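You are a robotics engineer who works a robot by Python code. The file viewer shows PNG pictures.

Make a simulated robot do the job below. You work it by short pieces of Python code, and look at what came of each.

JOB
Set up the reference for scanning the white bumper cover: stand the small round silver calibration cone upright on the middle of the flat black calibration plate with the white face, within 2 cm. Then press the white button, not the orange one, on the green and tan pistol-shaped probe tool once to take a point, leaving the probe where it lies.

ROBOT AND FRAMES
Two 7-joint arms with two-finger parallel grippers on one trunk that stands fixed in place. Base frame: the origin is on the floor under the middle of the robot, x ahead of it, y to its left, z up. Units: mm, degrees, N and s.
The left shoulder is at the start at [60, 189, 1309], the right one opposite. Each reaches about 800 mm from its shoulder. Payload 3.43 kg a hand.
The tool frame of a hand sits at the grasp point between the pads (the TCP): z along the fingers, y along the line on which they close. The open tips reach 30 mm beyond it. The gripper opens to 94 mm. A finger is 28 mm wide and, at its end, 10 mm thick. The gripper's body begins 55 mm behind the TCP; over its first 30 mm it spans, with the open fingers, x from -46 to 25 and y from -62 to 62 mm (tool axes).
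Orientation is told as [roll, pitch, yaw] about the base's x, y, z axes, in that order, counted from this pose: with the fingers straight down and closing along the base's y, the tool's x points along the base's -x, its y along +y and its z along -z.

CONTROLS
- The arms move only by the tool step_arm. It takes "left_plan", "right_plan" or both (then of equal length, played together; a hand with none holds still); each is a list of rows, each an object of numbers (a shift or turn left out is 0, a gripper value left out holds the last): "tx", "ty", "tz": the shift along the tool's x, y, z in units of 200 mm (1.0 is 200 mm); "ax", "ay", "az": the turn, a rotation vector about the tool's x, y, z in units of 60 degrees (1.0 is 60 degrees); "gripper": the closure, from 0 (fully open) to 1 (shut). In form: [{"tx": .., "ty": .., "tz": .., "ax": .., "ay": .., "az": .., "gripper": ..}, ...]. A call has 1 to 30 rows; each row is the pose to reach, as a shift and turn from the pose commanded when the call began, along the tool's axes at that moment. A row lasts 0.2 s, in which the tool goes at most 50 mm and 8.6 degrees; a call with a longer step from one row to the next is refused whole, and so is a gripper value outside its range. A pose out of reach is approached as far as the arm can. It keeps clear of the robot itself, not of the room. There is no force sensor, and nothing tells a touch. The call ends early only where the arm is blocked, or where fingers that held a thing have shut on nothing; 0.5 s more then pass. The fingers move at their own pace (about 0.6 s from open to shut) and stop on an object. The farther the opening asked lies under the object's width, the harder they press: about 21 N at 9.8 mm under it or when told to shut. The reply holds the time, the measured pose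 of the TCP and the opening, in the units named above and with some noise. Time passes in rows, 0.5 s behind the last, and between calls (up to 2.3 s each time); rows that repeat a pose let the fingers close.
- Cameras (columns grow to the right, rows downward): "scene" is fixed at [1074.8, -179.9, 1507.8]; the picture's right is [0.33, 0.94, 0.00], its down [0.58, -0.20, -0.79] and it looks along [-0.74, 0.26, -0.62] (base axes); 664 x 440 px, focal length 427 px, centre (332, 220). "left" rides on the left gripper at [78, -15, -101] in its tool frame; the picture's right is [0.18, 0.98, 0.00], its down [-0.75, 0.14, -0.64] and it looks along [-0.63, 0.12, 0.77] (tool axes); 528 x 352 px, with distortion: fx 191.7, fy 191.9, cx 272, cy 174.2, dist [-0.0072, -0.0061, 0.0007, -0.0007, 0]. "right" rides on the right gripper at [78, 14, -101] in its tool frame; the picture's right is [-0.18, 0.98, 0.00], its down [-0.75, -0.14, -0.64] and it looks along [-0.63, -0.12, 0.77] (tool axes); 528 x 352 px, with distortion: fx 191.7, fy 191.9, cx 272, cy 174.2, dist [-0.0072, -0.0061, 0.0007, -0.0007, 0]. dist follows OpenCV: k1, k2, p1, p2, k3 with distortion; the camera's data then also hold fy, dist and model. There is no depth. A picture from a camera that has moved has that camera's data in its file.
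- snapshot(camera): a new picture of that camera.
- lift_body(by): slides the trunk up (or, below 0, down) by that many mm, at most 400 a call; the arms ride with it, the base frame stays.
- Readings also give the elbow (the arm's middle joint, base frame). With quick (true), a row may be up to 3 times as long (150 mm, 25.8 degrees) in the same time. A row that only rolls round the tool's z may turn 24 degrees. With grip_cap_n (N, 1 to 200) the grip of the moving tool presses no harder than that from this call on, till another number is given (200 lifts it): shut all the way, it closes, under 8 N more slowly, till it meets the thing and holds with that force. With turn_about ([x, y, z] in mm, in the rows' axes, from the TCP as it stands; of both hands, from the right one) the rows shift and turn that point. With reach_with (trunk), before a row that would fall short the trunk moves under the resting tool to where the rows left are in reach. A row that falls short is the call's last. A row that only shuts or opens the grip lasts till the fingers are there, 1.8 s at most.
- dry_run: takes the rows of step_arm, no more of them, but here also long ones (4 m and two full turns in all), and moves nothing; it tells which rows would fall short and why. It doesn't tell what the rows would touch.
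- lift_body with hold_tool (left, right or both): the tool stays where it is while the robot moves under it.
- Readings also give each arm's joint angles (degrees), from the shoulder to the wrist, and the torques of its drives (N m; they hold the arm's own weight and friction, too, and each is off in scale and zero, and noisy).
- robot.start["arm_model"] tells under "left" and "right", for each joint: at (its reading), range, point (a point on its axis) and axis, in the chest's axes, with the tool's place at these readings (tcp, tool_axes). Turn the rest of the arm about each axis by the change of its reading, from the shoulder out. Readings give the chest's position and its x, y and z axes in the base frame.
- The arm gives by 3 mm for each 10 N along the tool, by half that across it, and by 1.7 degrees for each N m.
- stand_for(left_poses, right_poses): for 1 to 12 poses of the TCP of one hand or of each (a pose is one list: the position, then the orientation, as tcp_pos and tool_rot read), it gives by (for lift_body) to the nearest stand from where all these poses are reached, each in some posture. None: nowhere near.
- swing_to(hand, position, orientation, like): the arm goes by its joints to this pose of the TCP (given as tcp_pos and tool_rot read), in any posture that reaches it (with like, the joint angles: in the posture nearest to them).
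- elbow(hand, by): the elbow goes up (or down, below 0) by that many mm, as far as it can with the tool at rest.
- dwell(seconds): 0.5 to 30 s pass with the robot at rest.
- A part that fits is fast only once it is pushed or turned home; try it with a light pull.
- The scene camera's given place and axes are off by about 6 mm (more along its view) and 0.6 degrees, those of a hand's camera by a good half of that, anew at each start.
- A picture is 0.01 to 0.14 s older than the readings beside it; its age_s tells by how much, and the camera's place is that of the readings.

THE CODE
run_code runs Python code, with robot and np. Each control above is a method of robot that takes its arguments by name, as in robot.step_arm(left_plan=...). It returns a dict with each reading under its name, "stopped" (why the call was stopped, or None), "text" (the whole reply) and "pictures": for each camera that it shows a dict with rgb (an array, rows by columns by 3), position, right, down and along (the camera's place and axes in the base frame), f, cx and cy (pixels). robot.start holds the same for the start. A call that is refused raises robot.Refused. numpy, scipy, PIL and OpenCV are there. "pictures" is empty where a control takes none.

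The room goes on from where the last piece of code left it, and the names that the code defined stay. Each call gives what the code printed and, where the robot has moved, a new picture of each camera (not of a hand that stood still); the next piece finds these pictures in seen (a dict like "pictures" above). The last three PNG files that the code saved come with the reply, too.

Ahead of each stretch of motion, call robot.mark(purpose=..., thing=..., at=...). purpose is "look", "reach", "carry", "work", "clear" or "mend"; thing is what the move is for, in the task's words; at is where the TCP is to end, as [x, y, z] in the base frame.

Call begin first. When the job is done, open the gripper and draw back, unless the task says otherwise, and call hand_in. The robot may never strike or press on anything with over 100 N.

Request:
begin()

```text
The code runs in /workdir/runs/start0.
time_s: 0.0
left_tcp_pos: [108.1, 543.5, 1156.4]
left_tool_rot: [-0.1, -0.1, 0.1]
left_width: 94.1
left_joint angles: [82.3, 16.8, 21.7, 106.1, 0.0, 35.4, -82.2]
left_joint torques: [-0.11, -10.17, -7.68, -3.86, -0.04, 0.01, -0.01]
left_elbow: [87.0, 359.3, 1563.8]
right_tcp_pos: [411.7, -33.6, 1130.0]
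right_tool_rot: [-0.1, 0.0, 0.0]
right_width: 94.0
right_joint angles: [-23.5, 17.5, 34.0, 91.9, 0.0, 36.6, 23.5]
right_joint torques: [0.3, -11.64, -9.34, -2.96, -0.11, 0.02, -0.1]
right_elbow: [237.5, -113.6, 1529.5]
trunk travel left (down, up): [-881.0, 109.0]
chest position: [0.9, 1.4, 1307.9]
chest axes: [[1.0, 0.0004, -0.0007], [-0.0004, 1.0, -0.0014], [0.0007, 0.0014, 1.0]]
at 0 s; pictures: scene, right, left
```

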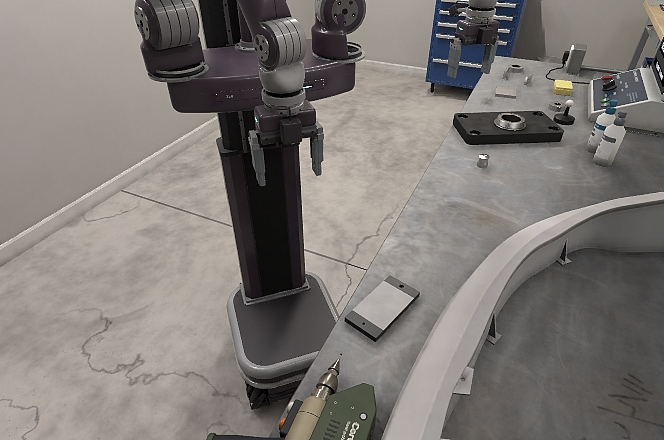

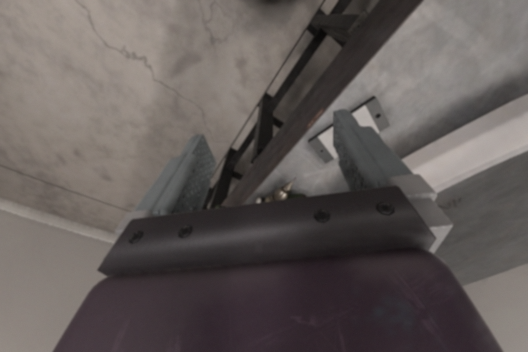

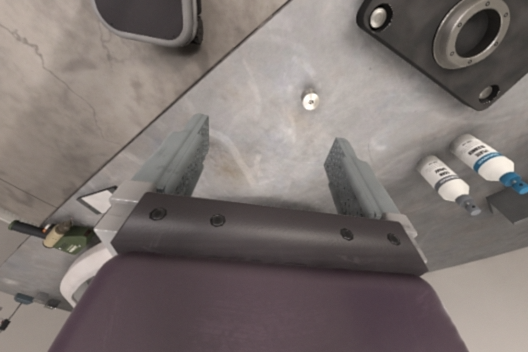

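```python
from PIL import Image
import cv2
P=robot.start['pictures']
for k,v in P.items():
    print(k,{a:b for a,b in v.items() if a!='rgb'})
    Image.fromarray(v['rgb']).save(f's0_{k}.png')
print({k:v for k,v in robot.start.items() if k not in('pictures','text')})
def crop(p,box,s,name):
    im=Image.fromarray(p['rgb']).crop(box); im=im.resize((im.width*s,im.height*s),Image.BICUBIC); im.save(name)
crop(P['scene'],(440,50,664,200),5,'a.png')
crop(P['scene'],(190,260,490,440),4,'b.png')
crop(P['left'],(270,60,350,140),10,'c.png')
```

```text
scene {'position': array([1074.8, -179.9, 1507.8]), 'right': array([0.3307, 0.9438, 0.    ]), 'down': array([ 0.5846, -0.2048, -0.785 ]), 'along': array([-0.7409,  0.2596, -0.6195]), 'f': 427.2, 'cx': 332.0, 'cy': 220.0, 'age_s': 0.098}
right {'position': array([ 334.9,  -19.4, 1231.6]), 'right': array([ 1.830e-01,  9.832e-01, -9.000e-04]), 'down': array([ 0.7548, -0.14  ,  0.6409]), 'along': array([ 0.63  , -0.1179, -0.7676]), 'f': 191.7, 'cx': 272.0, 'cy': 174.2, 'fy': 191.9, 'dist': array([-0.0072, -0.0061,  0.0007, -0.0007,  0.    ]), 'model': 'radial', 'age_s': 0.093}
left {'position': array([  30.6,  526.7, 1257.4]), 'right': array([-0.1846,  0.9828, -0.0012]), 'down': array([0.7553, 0.1427, 0.6396]), 'along': array([ 0.6288,  0.1172, -0.7687]), 'f': 191.7, 'cx': 272.0, 'cy': 174.2, 'fy': 191.9, 'dist': array([-0.0072, -0.0061,  0.0007, -0.0007,  0.    ]), 'model': 'radial', 'age_s': 0.101}
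{'stopped': None, 'time_s': 0.0, 'left_tcp_pos': [108.1, 543.5, 1156.4], 'left_tool_rot': [-0.1, -0.1, 0.1], 'left_width': 94.1, 'left_joint angles': [82.3, 16.8, 21.7, 106.1, 0.0, 35.4, -82.2], 'left_joint torques': [-0.11, -10.17, -7.68, -3.86, -0.04, 0.01, -0.01], 'left_elbow': [87.0, 359.3, 1563.8], 'right_tcp_pos': [411.7, -33.6, 1130.0], 'right_tool_rot': [-0.1, 0.0, 0.0], 'right_width': 94.0, 'right_joint angles': [-23.5, 17.5, 34.0, 91.9, 0.0, 36.6, 23.5], 'right_joint torques': [0.3, -11.64, -9.34, -2.96, -0.11, 0.02, -0.1], 'right_elbow': [237.5, -113.6, 1529.5], 'trunk travel left (down, up)': [-881.0, 109.0], 'chest position': [0.9, 1.4, 1307.9], 'chest axes': [[1.0, 0.0004, -0.0007], [-0.0004, 1.0, -0.0014], [0.0007, 0.0014, 1.0]], 'arm_model': {'left': {'at': [82.25, 16.79, 21.68, 106.13, -0.01, 35.37, -82.25], 'range': [[-129.0, 129.0], [-18.0, 155.0], [-26.0, 95.0], [2.0, 147.0], [-164.0, 164.0], [-115.0, 55.0], [-172.0, 172.0]], 'point': [[59.2, 187.1, -99.3], [59.1, 186.9, 0.7], [65.2, 232.2, 152.8], [82.1, 356.8, 255.7], [92.7, 434.5, 205.3], [107.2, 540.3, 55.6], [107.2, 540.5, -14.4]], 'axis': [[-0.0007, -0.0014, 1.0], [-0.9909, 0.1348, -0.0005], [-0.9909, 0.1348, -0.0005], [-0.9909, 0.1348, -0.0005], [-0.0786, -0.5751, 0.8143], [-0.9909, 0.1349, -0.0003], [-0.0006, -0.0019, 1.0]], 'slides': [False, False, False, False, False, False, False], 'tcp': [107.3, 540.7, -149.4], 'tool_axes': [[-1.0, 0.0001, -0.0006], [0.0001, 1.0, 0.0019], [0.0006, 0.0019, -1.0]]}, 'right': {'at': [-23.51, 17.52, 33.96, 91.89, 0.03, 36.63, 23.46], 'range': [[-129.0, 129.0], [-18.0, 155.0], [-26.0, 95.0], [2.0, 147.0], [-164.0, 164.0], [-115.0, 55.0], [-172.0, 172.0]], 'point': [[59.2, -190.6, -99.8], [59.1, -190.7, 0.2], [102.9, -171.9, 151.6], [236.5, -113.8, 223.6], [309.4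, -82.0, 174.9], [410.2, -38.0, 27.4], [410.2, -37.9, -42.6]], 'axis': [[0.0007, 0.0014, -1.0], [-0.3989, 0.917, 0.0011], [-0.3989, 0.917, 0.0011], [-0.3989, 0.917, 0.0011], [0.5478, 0.2392, -0.8017], [-0.3985, 0.9172, 0.0014], [0.0006, 0.0018, -1.0]], 'slides': [False, False, False, False, False, False, False], 'tcp': [410.3, -37.7, -177.6], 'tool_axes': [[-1.0, -0.0004, -0.0006], [-0.0004, 1.0, 0.0018], [0.0006, 0.0018, -1.0]]}}}
at 0 s; pictures: a.png, b.png, c.png
```

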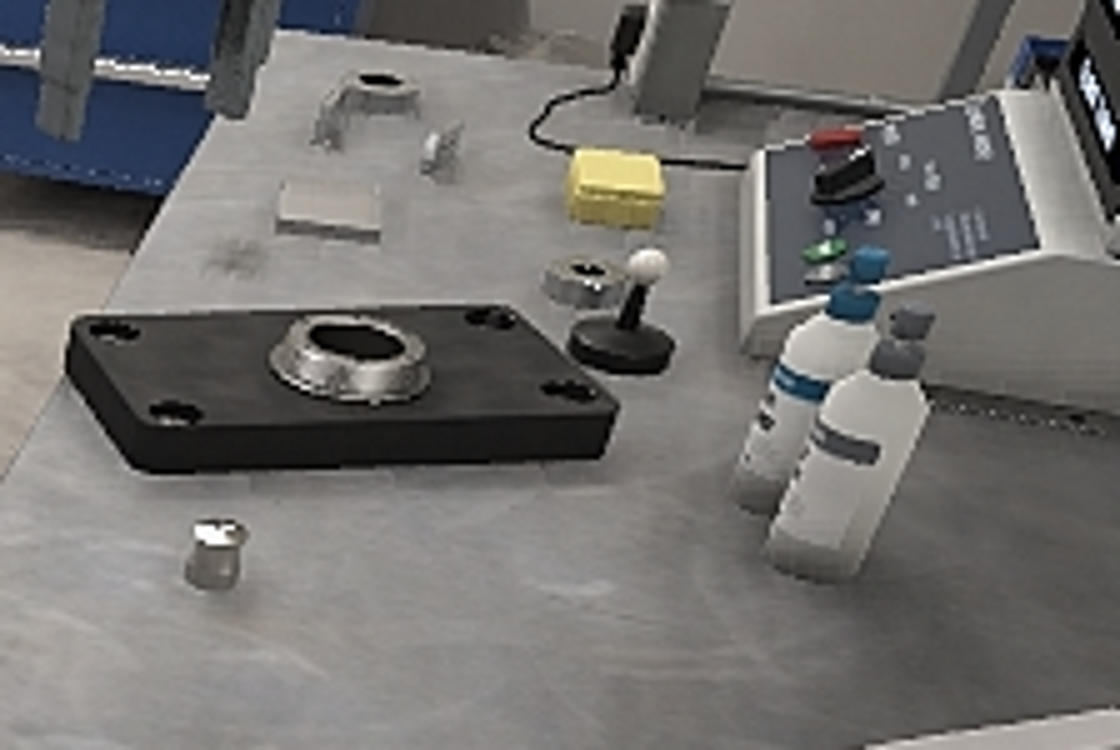

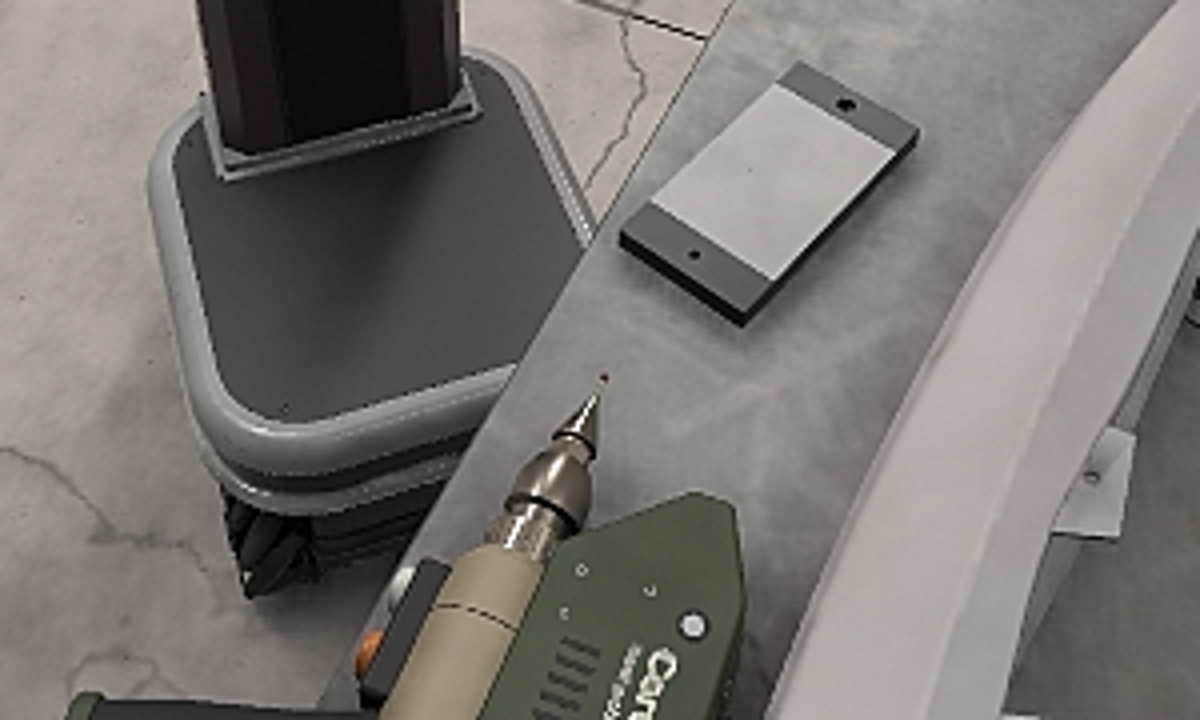

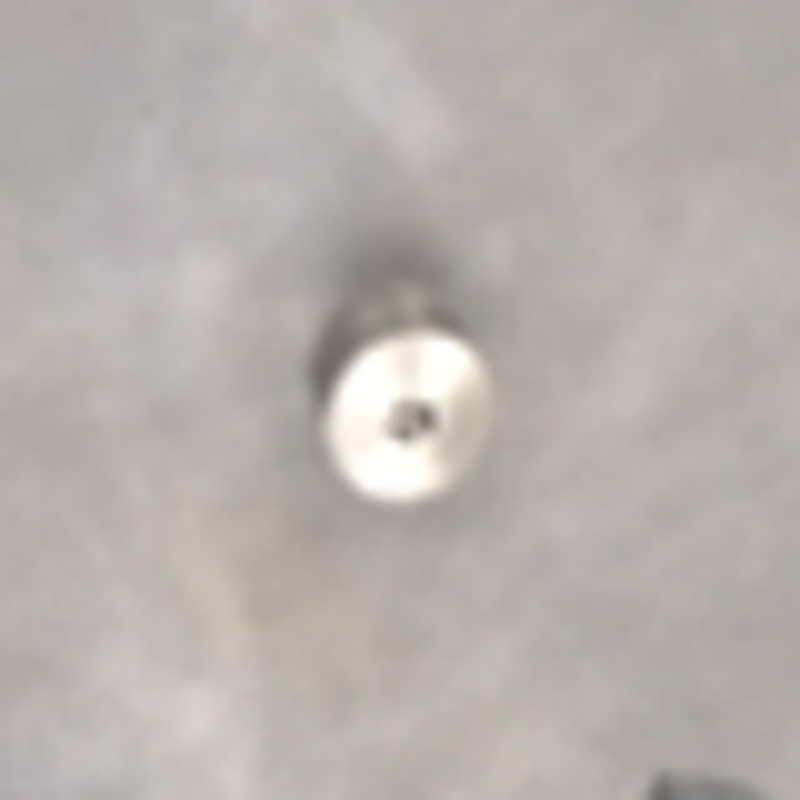

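```python
def ray(p,u,v):
    if 'dist' in p:
        K=np.array([[p['f'],0,p['cx']],[0,p['fy'],p['cy']],[0,0,1.]])
        x,y=cv2.undistortPoints(np.array([[[u,v]]],float),K,np.array(p['dist']))[0,0]
    else:
        x,y=(u-p['cx'])/p['f'],(v-p['cy'])/p['f']
    d=p['right']*x+p['down']*y+p['along']
    return np.array(p['position'],float),d/np.linalg.norm(d)
def onz(p,u,v,z):
    o,d=ray(p,u,v); return o+d*(z-o[2])/d[2]
def tri(*obs):
    A=np.zeros((3,3));b=np.zeros(3);R=[]
    for p,u,v in obs:
        o,d=ray(p,u,v);M=np.eye(3)-np.outer(d,d);A+=M;b+=M@o;R.append((o,M))
    X=np.linalg.solve(A,b)
    return X.round(1),[round(float(np.linalg.norm(M@(X-o))),1) for o,M in R]
def proj(p,X):
    q=np.array(X,float)-p['position']
    c=np.array([q@p['right'],q@p['down'],q@p['along']])
    if 'dist' in p:
        K=np.array([[p['f'],0,p['cx']],[0,p['fy'],p['cy']],[0,0,1.]])
        return cv2.projectPoints(c[None],np.zeros(3),np.zeros(3),K,np.array(p['dist']))[0][0,0]
    return np.array([p['cx']+p['f']*c[0]/c[2],p['cy']+p['f']*c[1]/c[2]])
def avg(cam,n=8):
    ps=[robot.snapshot(camera=cam)['pictures'][cam] for i in range(n)]
    p=dict(ps[0]); p['rgb']=np.mean([q['rgb'].astype(float) for q in ps],0).round().astype(np.uint8)
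    for k in('position','right','down','along'): p[k]=np.mean([q[k] for q in ps],0)
    return p
S0=avg('scene');L0=avg('left');R0=avg('right')
print(tri((S0,483.3,156.2),(L0,310.5,101.2)))
crop(S0,(195,335,395,440),6,'a.png')
crop(R0,(230,80,410,220),7,'b.png')
crop(L0,(0,170,140,270),8,'c.png')
```

```text
(array([151.3, 630.6, 855.5]), [0.4, 0.4])
at 0 s; pictures: a.png, b.png, c.png
```

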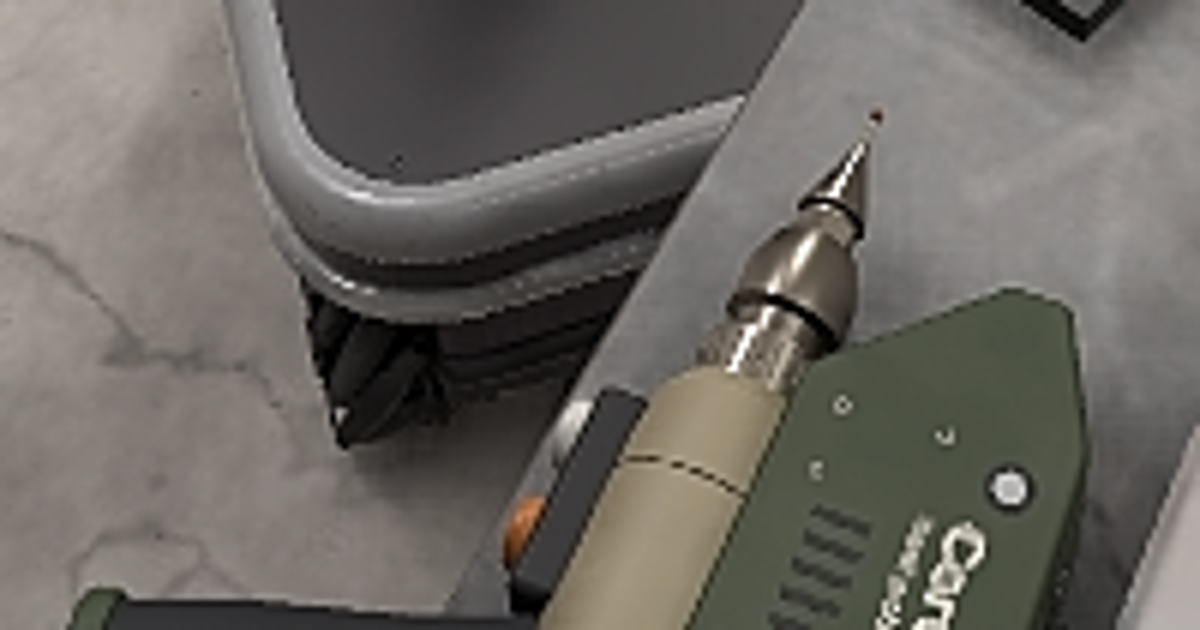

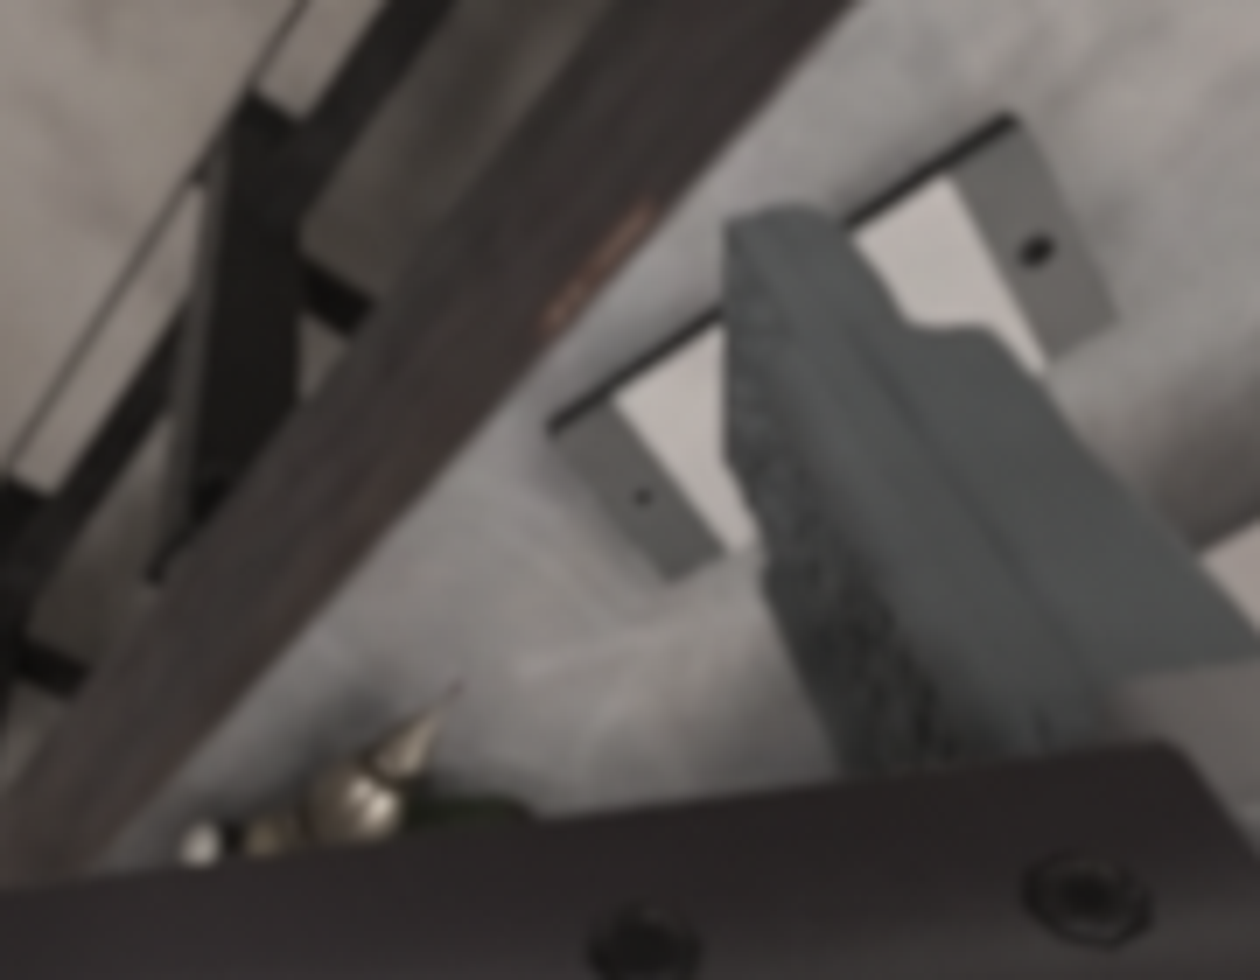

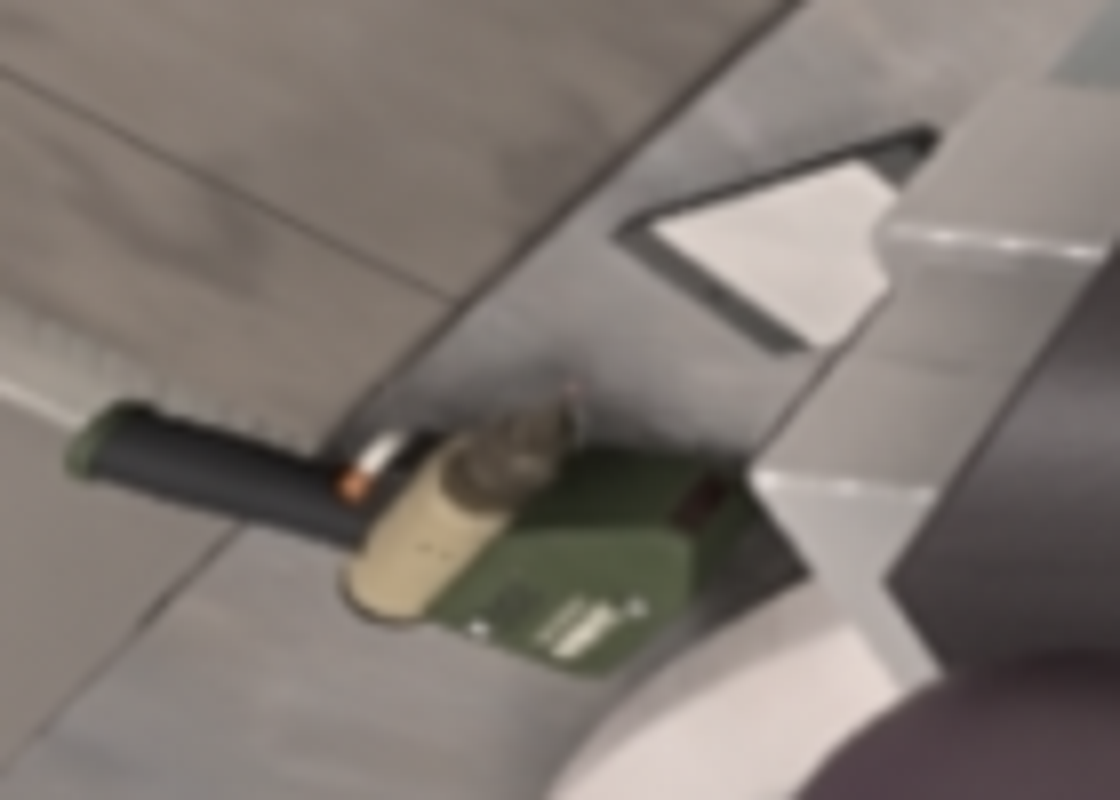

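```python
def sb(x,y): return (S0,190+x/4-.5,260+y/4-.5)
def sa(x,y): return (S0,195+x/6-.5,335+y/6-.5)
def rb(x,y): return (R0,230+x/7-.5,80+y/7-.5)
def lc(x,y): return (L0,0+x/8-.5,170+y/8-.5)
print('hole big',tri(sb(846,104),rb(1037,250)))
print('hole small',tri(sb(694,255),rb(643,496)))
print('c1',tri(sb(800,61),rb(1017,127)))
print('c2',tri(sb(920,130),rb(1117,320)))
print('c3',tri(sb(742,316),rb(672,583)))
print('c4',tri(sb(620,231),rb(552,437)))
print('tip',tri(sa(877,117),rb(457,688)),tri(sa(877,117),rb(457,688),lc(575,387)))
print('white',tri(sa(570,428),rb(200,845)),tri(sa(570,428),rb(200,845),lc(380,450)))
print('orange',tri(sa(522,530),lc(352,485)))
print('led',tri(sa(1010,488),lc(635,608)))
crop(S0,(468,145,498,175),30,'a.png')
crop(L0,(295,82,325,116),28,'b.png')
```

```text
hole big (array([535.2, 166.7, 841.4]), [3.4, 3.4])
hole small (array([602. ,  49.8, 843.1]), [0.9, 0.9])
c1 (array([497.2, 157.3, 839.4]), [2.4, 2.4])
c2 (array([563.7, 195.3, 840.8]), [3.5, 3.5])
c3 (array([641.3,  58.5, 842.6]), [1.8, 1.8])
c4 (array([574.9,  21.5, 840.6]), [0.3, 0.3])
tip (array([662.6, -20.3, 860. ]), [0.9, 0.9]) (array([659.2, -24.4, 866.1]), [7.4, 3.7, 9.4])
white (array([ 725.3, -130.4,  862.3]), [2.0, 2.0]) (array([ 722.5, -133.1,  867.7]), [7.1, 2.9, 8.4])
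orange (array([ 748. , -153.7,  874.3]), [8.3, 8.3])
led (array([790. , -39.2, 895.8]), [6.9, 6.9])
at 0 s; pictures: a.png, b.png
```

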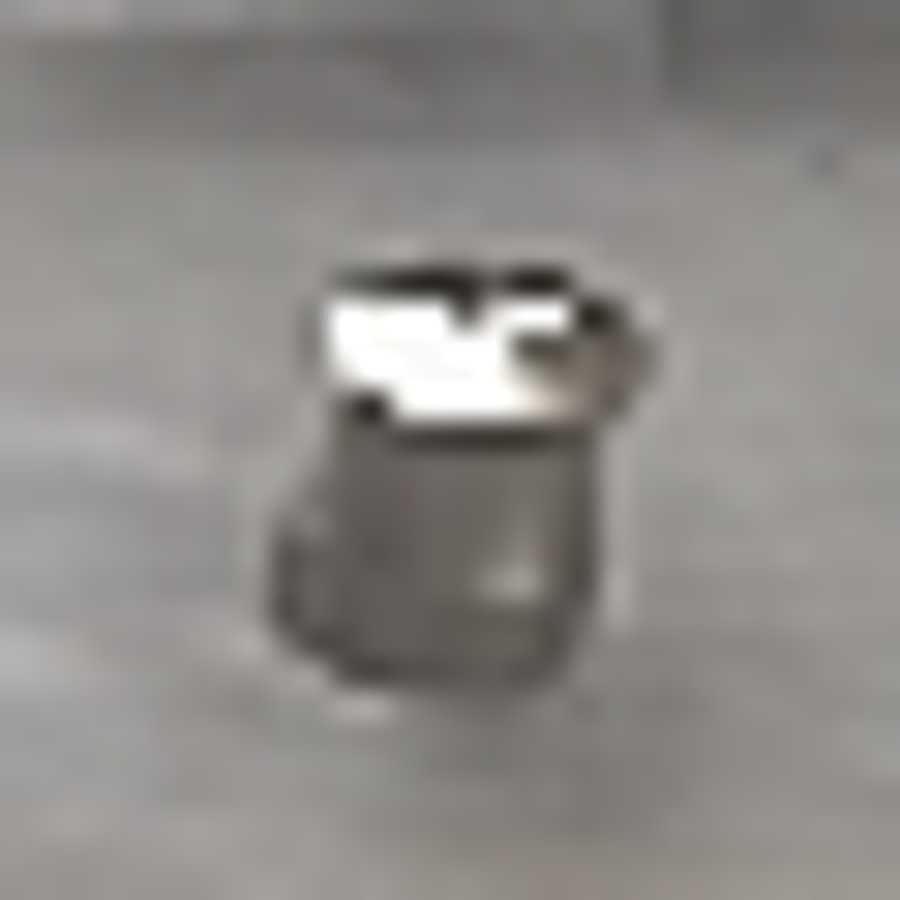

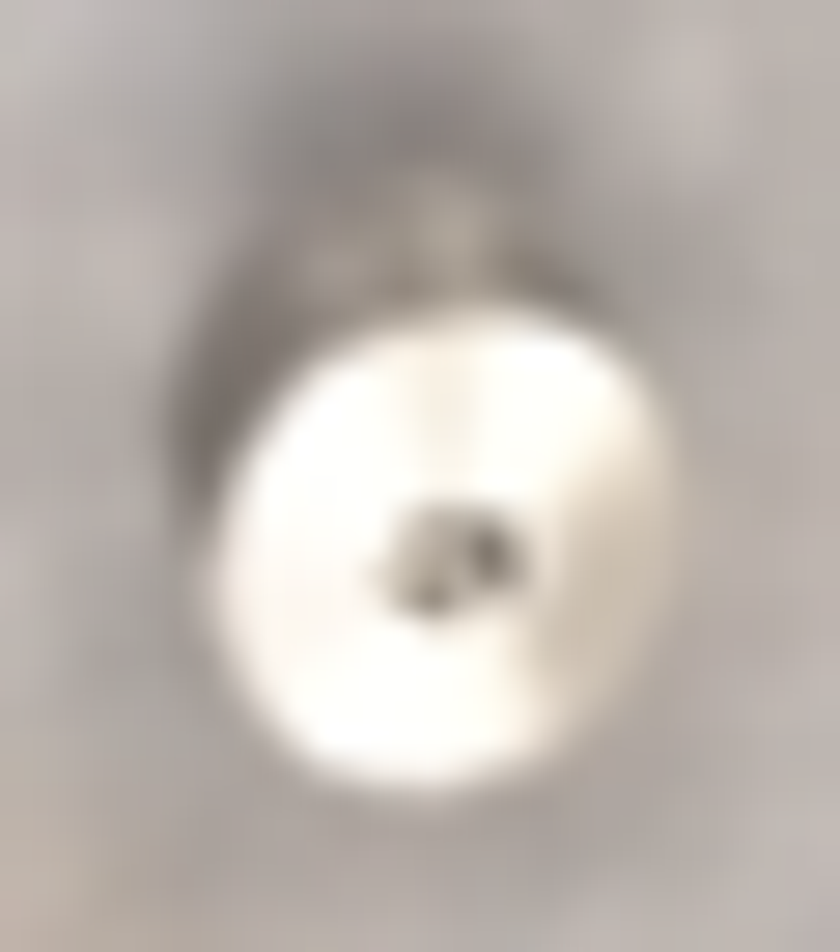

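```python
from scipy.spatial.transform import Rotation as Rot, Slerp
RD=np.diag([-1.,1,-1])
def Rof(rpy): return Rot.from_euler('xyz',rpy,degrees=True).as_matrix()@RD
def rpyof(R): return Rot.from_matrix(R@RD).as_euler('xyz',degrees=True)
cmd={h:(np.array(robot.start[h+'_tcp_pos']),Rof(robot.start[h+'_tool_rot'])) for h in('left','right')}
def rows_of(h,poses):
    p0,R0_=cmd[h];rows=[]
    for p,R,g in poses:
        t=R0_.T@(np.array(p)-p0)/200; a=Rot.from_matrix(R0_.T@R).as_rotvec(degrees=True)/60
        r=dict(tx=t[0],ty=t[1],tz=t[2],ax=a[0],ay=a[1],az=a[2])
        if g is not None:r['gripper']=g
        rows.append({k:float(v) for k,v in r.items()})
    return rows
def ease(n):
    t=np.arange(1,n+1)/n
    return t*t*(3-2*t)
def line(h,p,R=None,n=None,g=None,start=None,v=42):
    p0,R0_=start or cmd[h]; R=R0_ if R is None else R; p=np.array(p,float)
    rv=Rot.from_matrix(R0_.T@R).as_rotvec()
    if n is None: n=int(max(2,np.ceil(1.5*np.linalg.norm(p-p0)/v),np.ceil(1.5*np.degrees(np.linalg.norm(rv))/8)))
    return [(p0+(p-p0)*s,R0_@Rot.from_rotvec(rv*s).as_matrix(),g) for s in ease(n)]
def show(r,hs=('left','right')):
    print('stopped',r['stopped'],'t',r.get('time_s'))
    for h in hs: print(h,r[h+'_tcp_pos'],r[h+'_tool_rot'],r[h+'_width'],r[h+'_joint angles'],r[h+'_joint torques'])
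def go(**plans):
    r=robot.step_arm(**{h+'_plan':rows_of(h,ps) for h,ps in plans.items() if h in cmd},**{k:v for k,v in plans.items() if k not in cmd})
    for h,ps in plans.items():
        if h in cmd: cmd[h]=(np.array(ps[-1][0],float),ps[-1][1])
    show(r,[h for h in plans if h in cmd]); 
    if r['stopped']: print(r['text'])
    return r
def dry(**plans):
    print(robot.dry_run(**{h+'_plan':rows_of(h,ps) for h,ps in plans.items()})['text'])
print(robot.stand_for(left_poses=[[151,631,865,0,0,35],[569,108,875,0,0,35]],right_poses=[[710,-140,885,0,0,35]])['text'])
dry(left=[([151,631,960],Rof([0,0,35]),None),([151,631,865],Rof([0,0,35]),None),([151,631,950],Rof([0,0,35]),None),([569,108,950],Rof([0,0,35]),None),([569,108,875],Rof([0,0,35]),None)])
for uv in [(367,270),(450,125),(290,400)]: print('edge',onz(S0,*uv,830).round())
for uv in [(466,144),(561,141),(565,263),(493,340),(463,385)]: print('foot',onz(S0,*uv,830).round())
for z in (860,900,940):
    print(z,[onz(S0,*uv,z).round()[:2].tolist() for uv in [(383,438),(410,375),(445,308),(500,245),(560,214)]])
```

```text
by: None
every row is in reach
edge [460. 118. 830.]
edge [-113.  682.  830.]
edge [ 699. -122.  830.]
foot [ 28. 656. 830.]
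foot [115. 968. 830.]
foot [588. 551. 830.]
foot [710. 270. 830.]
foot [771. 165. 830.]
860 [[819.0, -10.0], [739.0, 76.0], [633.0, 207.0], [513.0, 422.0], [465.0, 636.0]]
900 [[835.0, -20.0], [760.0, 60.0], [660.0, 183.0], [548.0, 385.0], [503.0, 585.0]]
940 [[850.0, -31.0], [781.0, 45.0], [687.0, 160.0], [583.0, 348.0], [540.0, 535.0]]
at 0 s; pictures: scene
```

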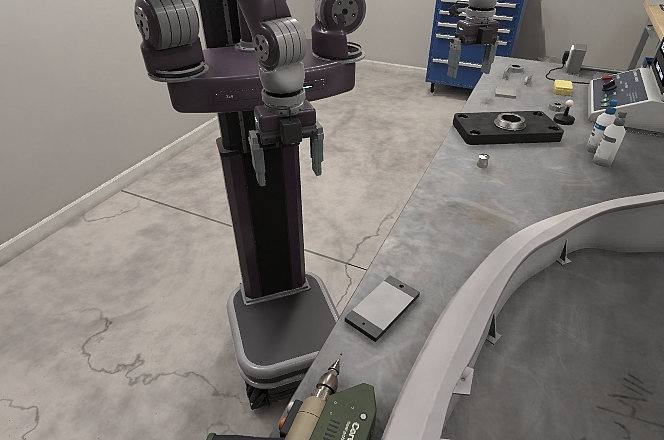

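```python
RL=Rof([0,0,30])
robot.mark(purpose='reach',thing='small round silver calibration cone',at=[151,631,865])
r=go(left=line('left',[151,630.6,925],RL,g=0.3))
L1=avg('left');S1=avg('scene')
crop(L1,(190,90,370,230),6,'a.png')
crop(S1,(440,90,540,190),9,'b.png')
```

```text
stopped None t 2.8
left [151.2, 630.4, 926.4] [0.1, 0.1, 29.7] 66.2 [78.3, 62.0, 22.6, 70.1, -0.4, 25.0, -48.3] [-0.22, -15.77, -8.01, -2.5, -0.03, -0.03, 0.01]
at 3 s; pictures: scene, left, a.png, b.png
```

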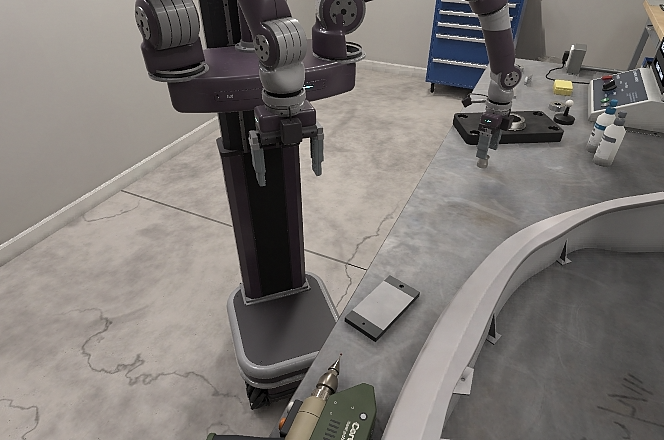

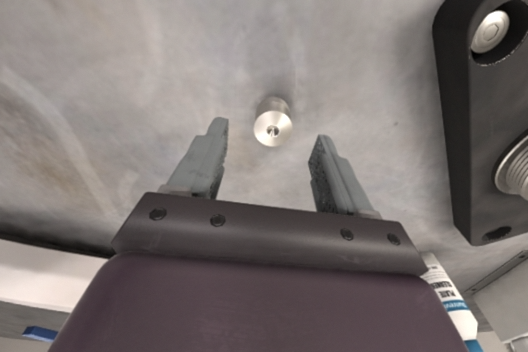

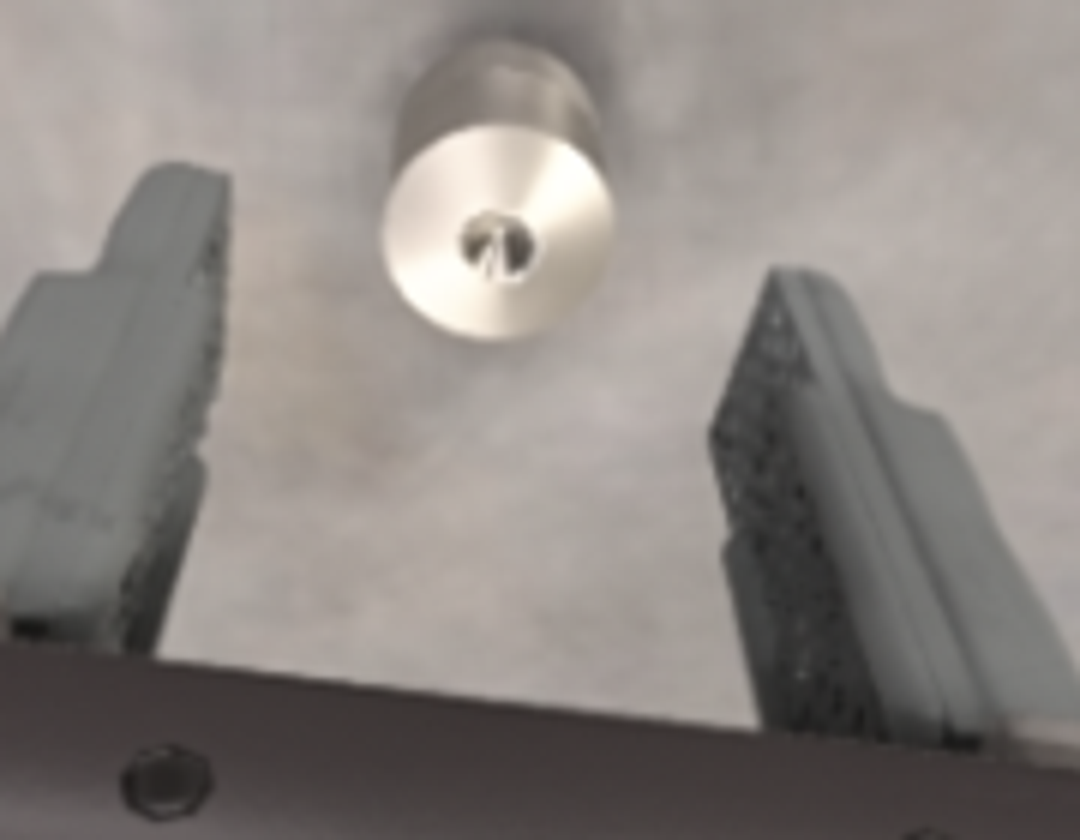

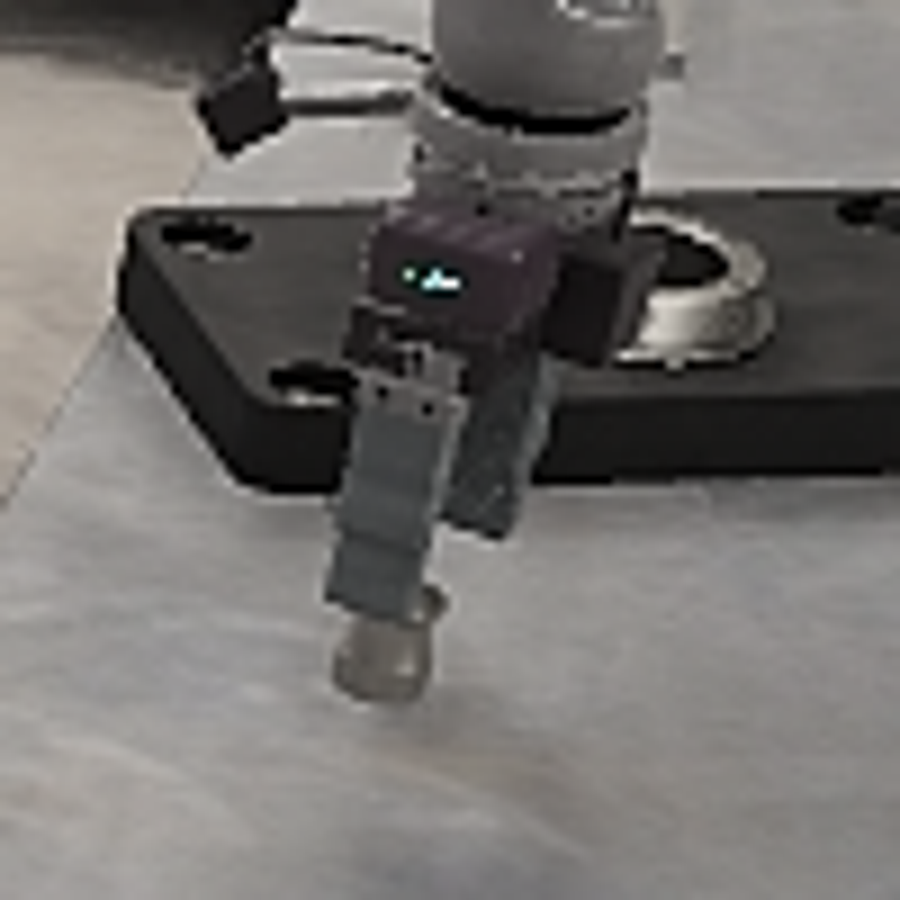

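```python
def l1(x,y): return (L1,190+x/6-.5,90+y/6-.5)
def l0(x,y): return (L0,295+x/28-.5,82+y/28-.5)
print(tri(l1(498,246),l0(455,560)))
def circ(pts):
    pts=np.array(pts)[:,:2];A=np.c_[2*pts,np.ones(len(pts))];s=np.linalg.lstsq(A,(pts**2).sum(1),rcond=None)[0]
    return s[:2].round(1),round(2*np.sqrt(s[2]+s[0]**2+s[1]**2),1)
for z in (840,845,850,855,860,865):
    print(z,circ([onz(*l1(*q),z) for q in [(384,235),(500,124),(616,228),(497,340),(417,156),(583,156)]]),circ([onz(*l0(*q),z) for q in [(212,590),(490,310),(685,510),(420,790)]]))
for z in (820,825,830,835):
    print(z,circ([onz(*l1(*q),z) for q in [(397,135),(425,70),(500,36),(570,65),(601,125)]]))
# fingertip check
for sy in(-1,1):
  for sx in (-1,1):
    X=np.array(r['left_tcp_pos'])+Rof(r['left_tool_rot'])@np.array([14*sx,33*sy,30]); print(sx,sy,((proj(L1,X)+.5-[190,90])*6).round(),((proj(S1,X)+.5-[440,90])*9).round())
```

```text
(array([131.7, 613.9, 921.3]), [0.1, 0.1])
840 (array([161.9, 640.6]), np.float64(41.4)) (array([156. , 634.2]), np.float64(36.4))
845 (array([160. , 638.9]), np.float64(40.2)) (array([154.5, 633. ]), np.float64(36.0))
850 (array([158.1, 637.3]), np.float64(39.1)) (array([153. , 631.7]), np.float64(35.5))
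855 (array([156.1, 635.6]), np.float64(38.0)) (array([151.5, 630.4]), np.float64(35.1))
860 (array([154.2, 633.9]), np.float64(36.9)) (array([150. , 629.1]), np.float64(34.7))
865 (array([152.3, 632.3]), np.float64(35.8)) (array([148.5, 627.8]), np.float64(34.2))
820 (array([154.6, 634.4]), np.float64(37.8))
825 (array([153. , 633.1]), np.float64(36.8))
830 (array([151.5, 631.7]), np.float64(35.9))
835 (array([149.9, 630.4]), np.float64(35.0))
-1 -1 [238. 384.] [415. 543.]
1 -1 [248. 193.] [335. 515.]
-1 1 [706. 455.] [502. 470.]
1 1 [772. 283.] [424. 444.]
at 3 s; pictures: none, as the robot has not moved
```

```python
crop(S0,(240,120,340,195),12,'a.png')
crop(S0,(435,25,510,90),14,'b.png')
crop(R0,(150,90,400,220),5,'c.png')
```

```text
at 3 s; pictures: a.png, b.png, c.png
```

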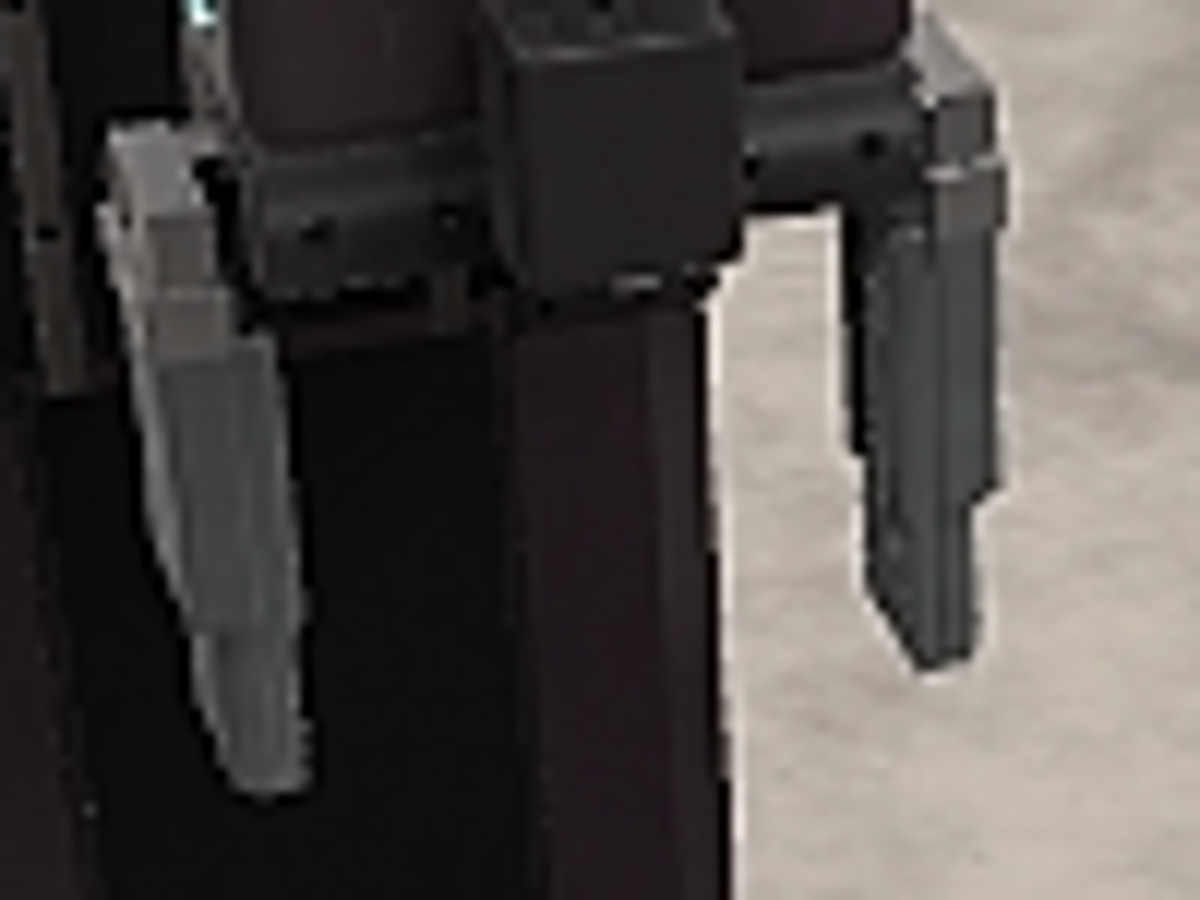

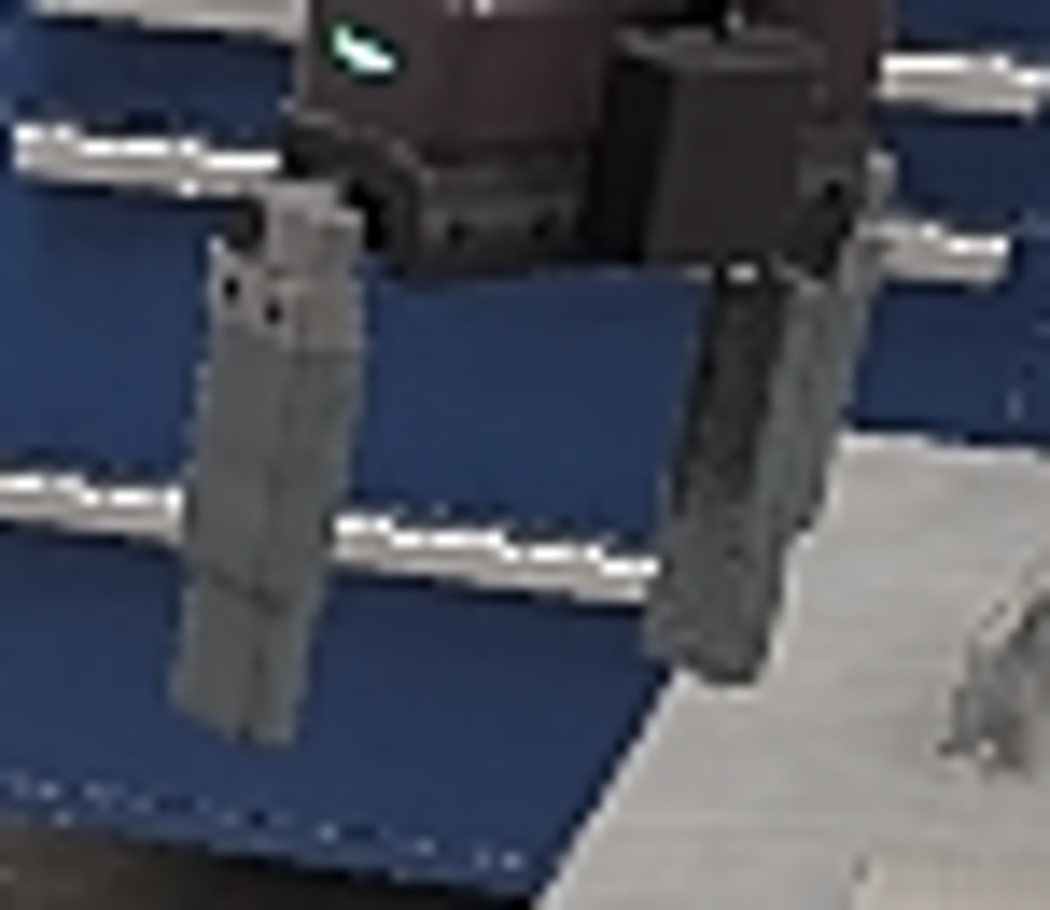

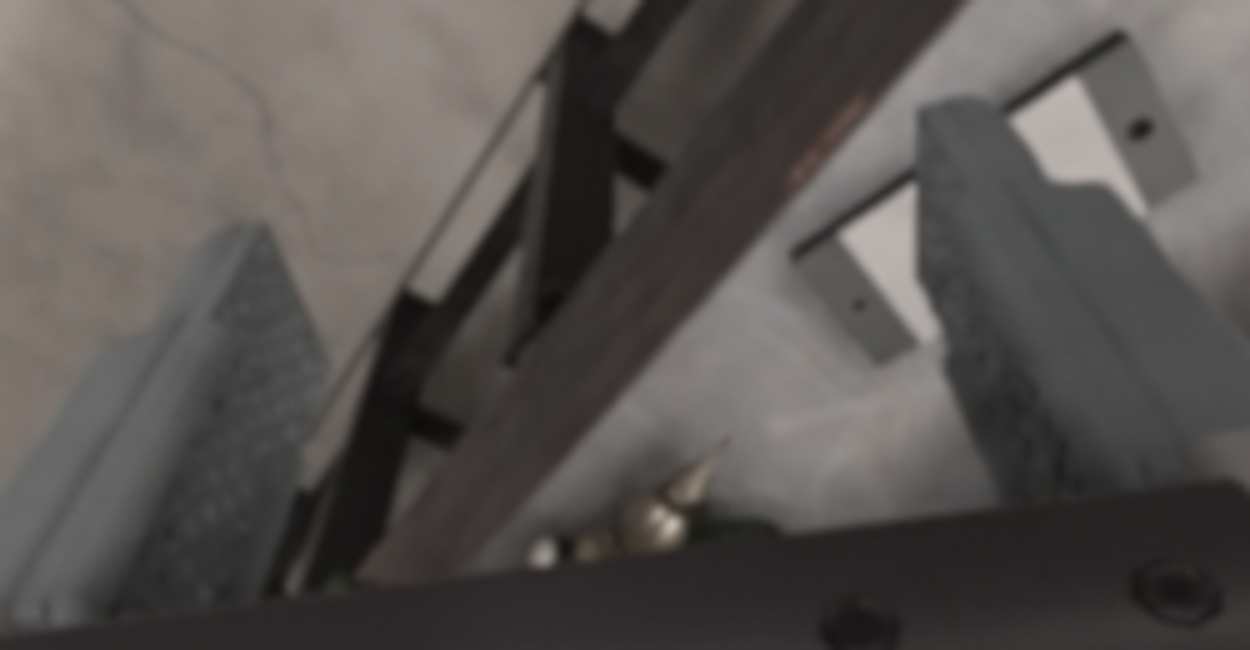

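```python
crop(S0,(445,90,635,175),7,'a.png')
crop(L0,(320,0,528,230),5,'b.png')
crop(L1,(400,0,528,260),4,'c.png')
```

```text
at 3 s; pictures: a.png, b.png, c.png
```

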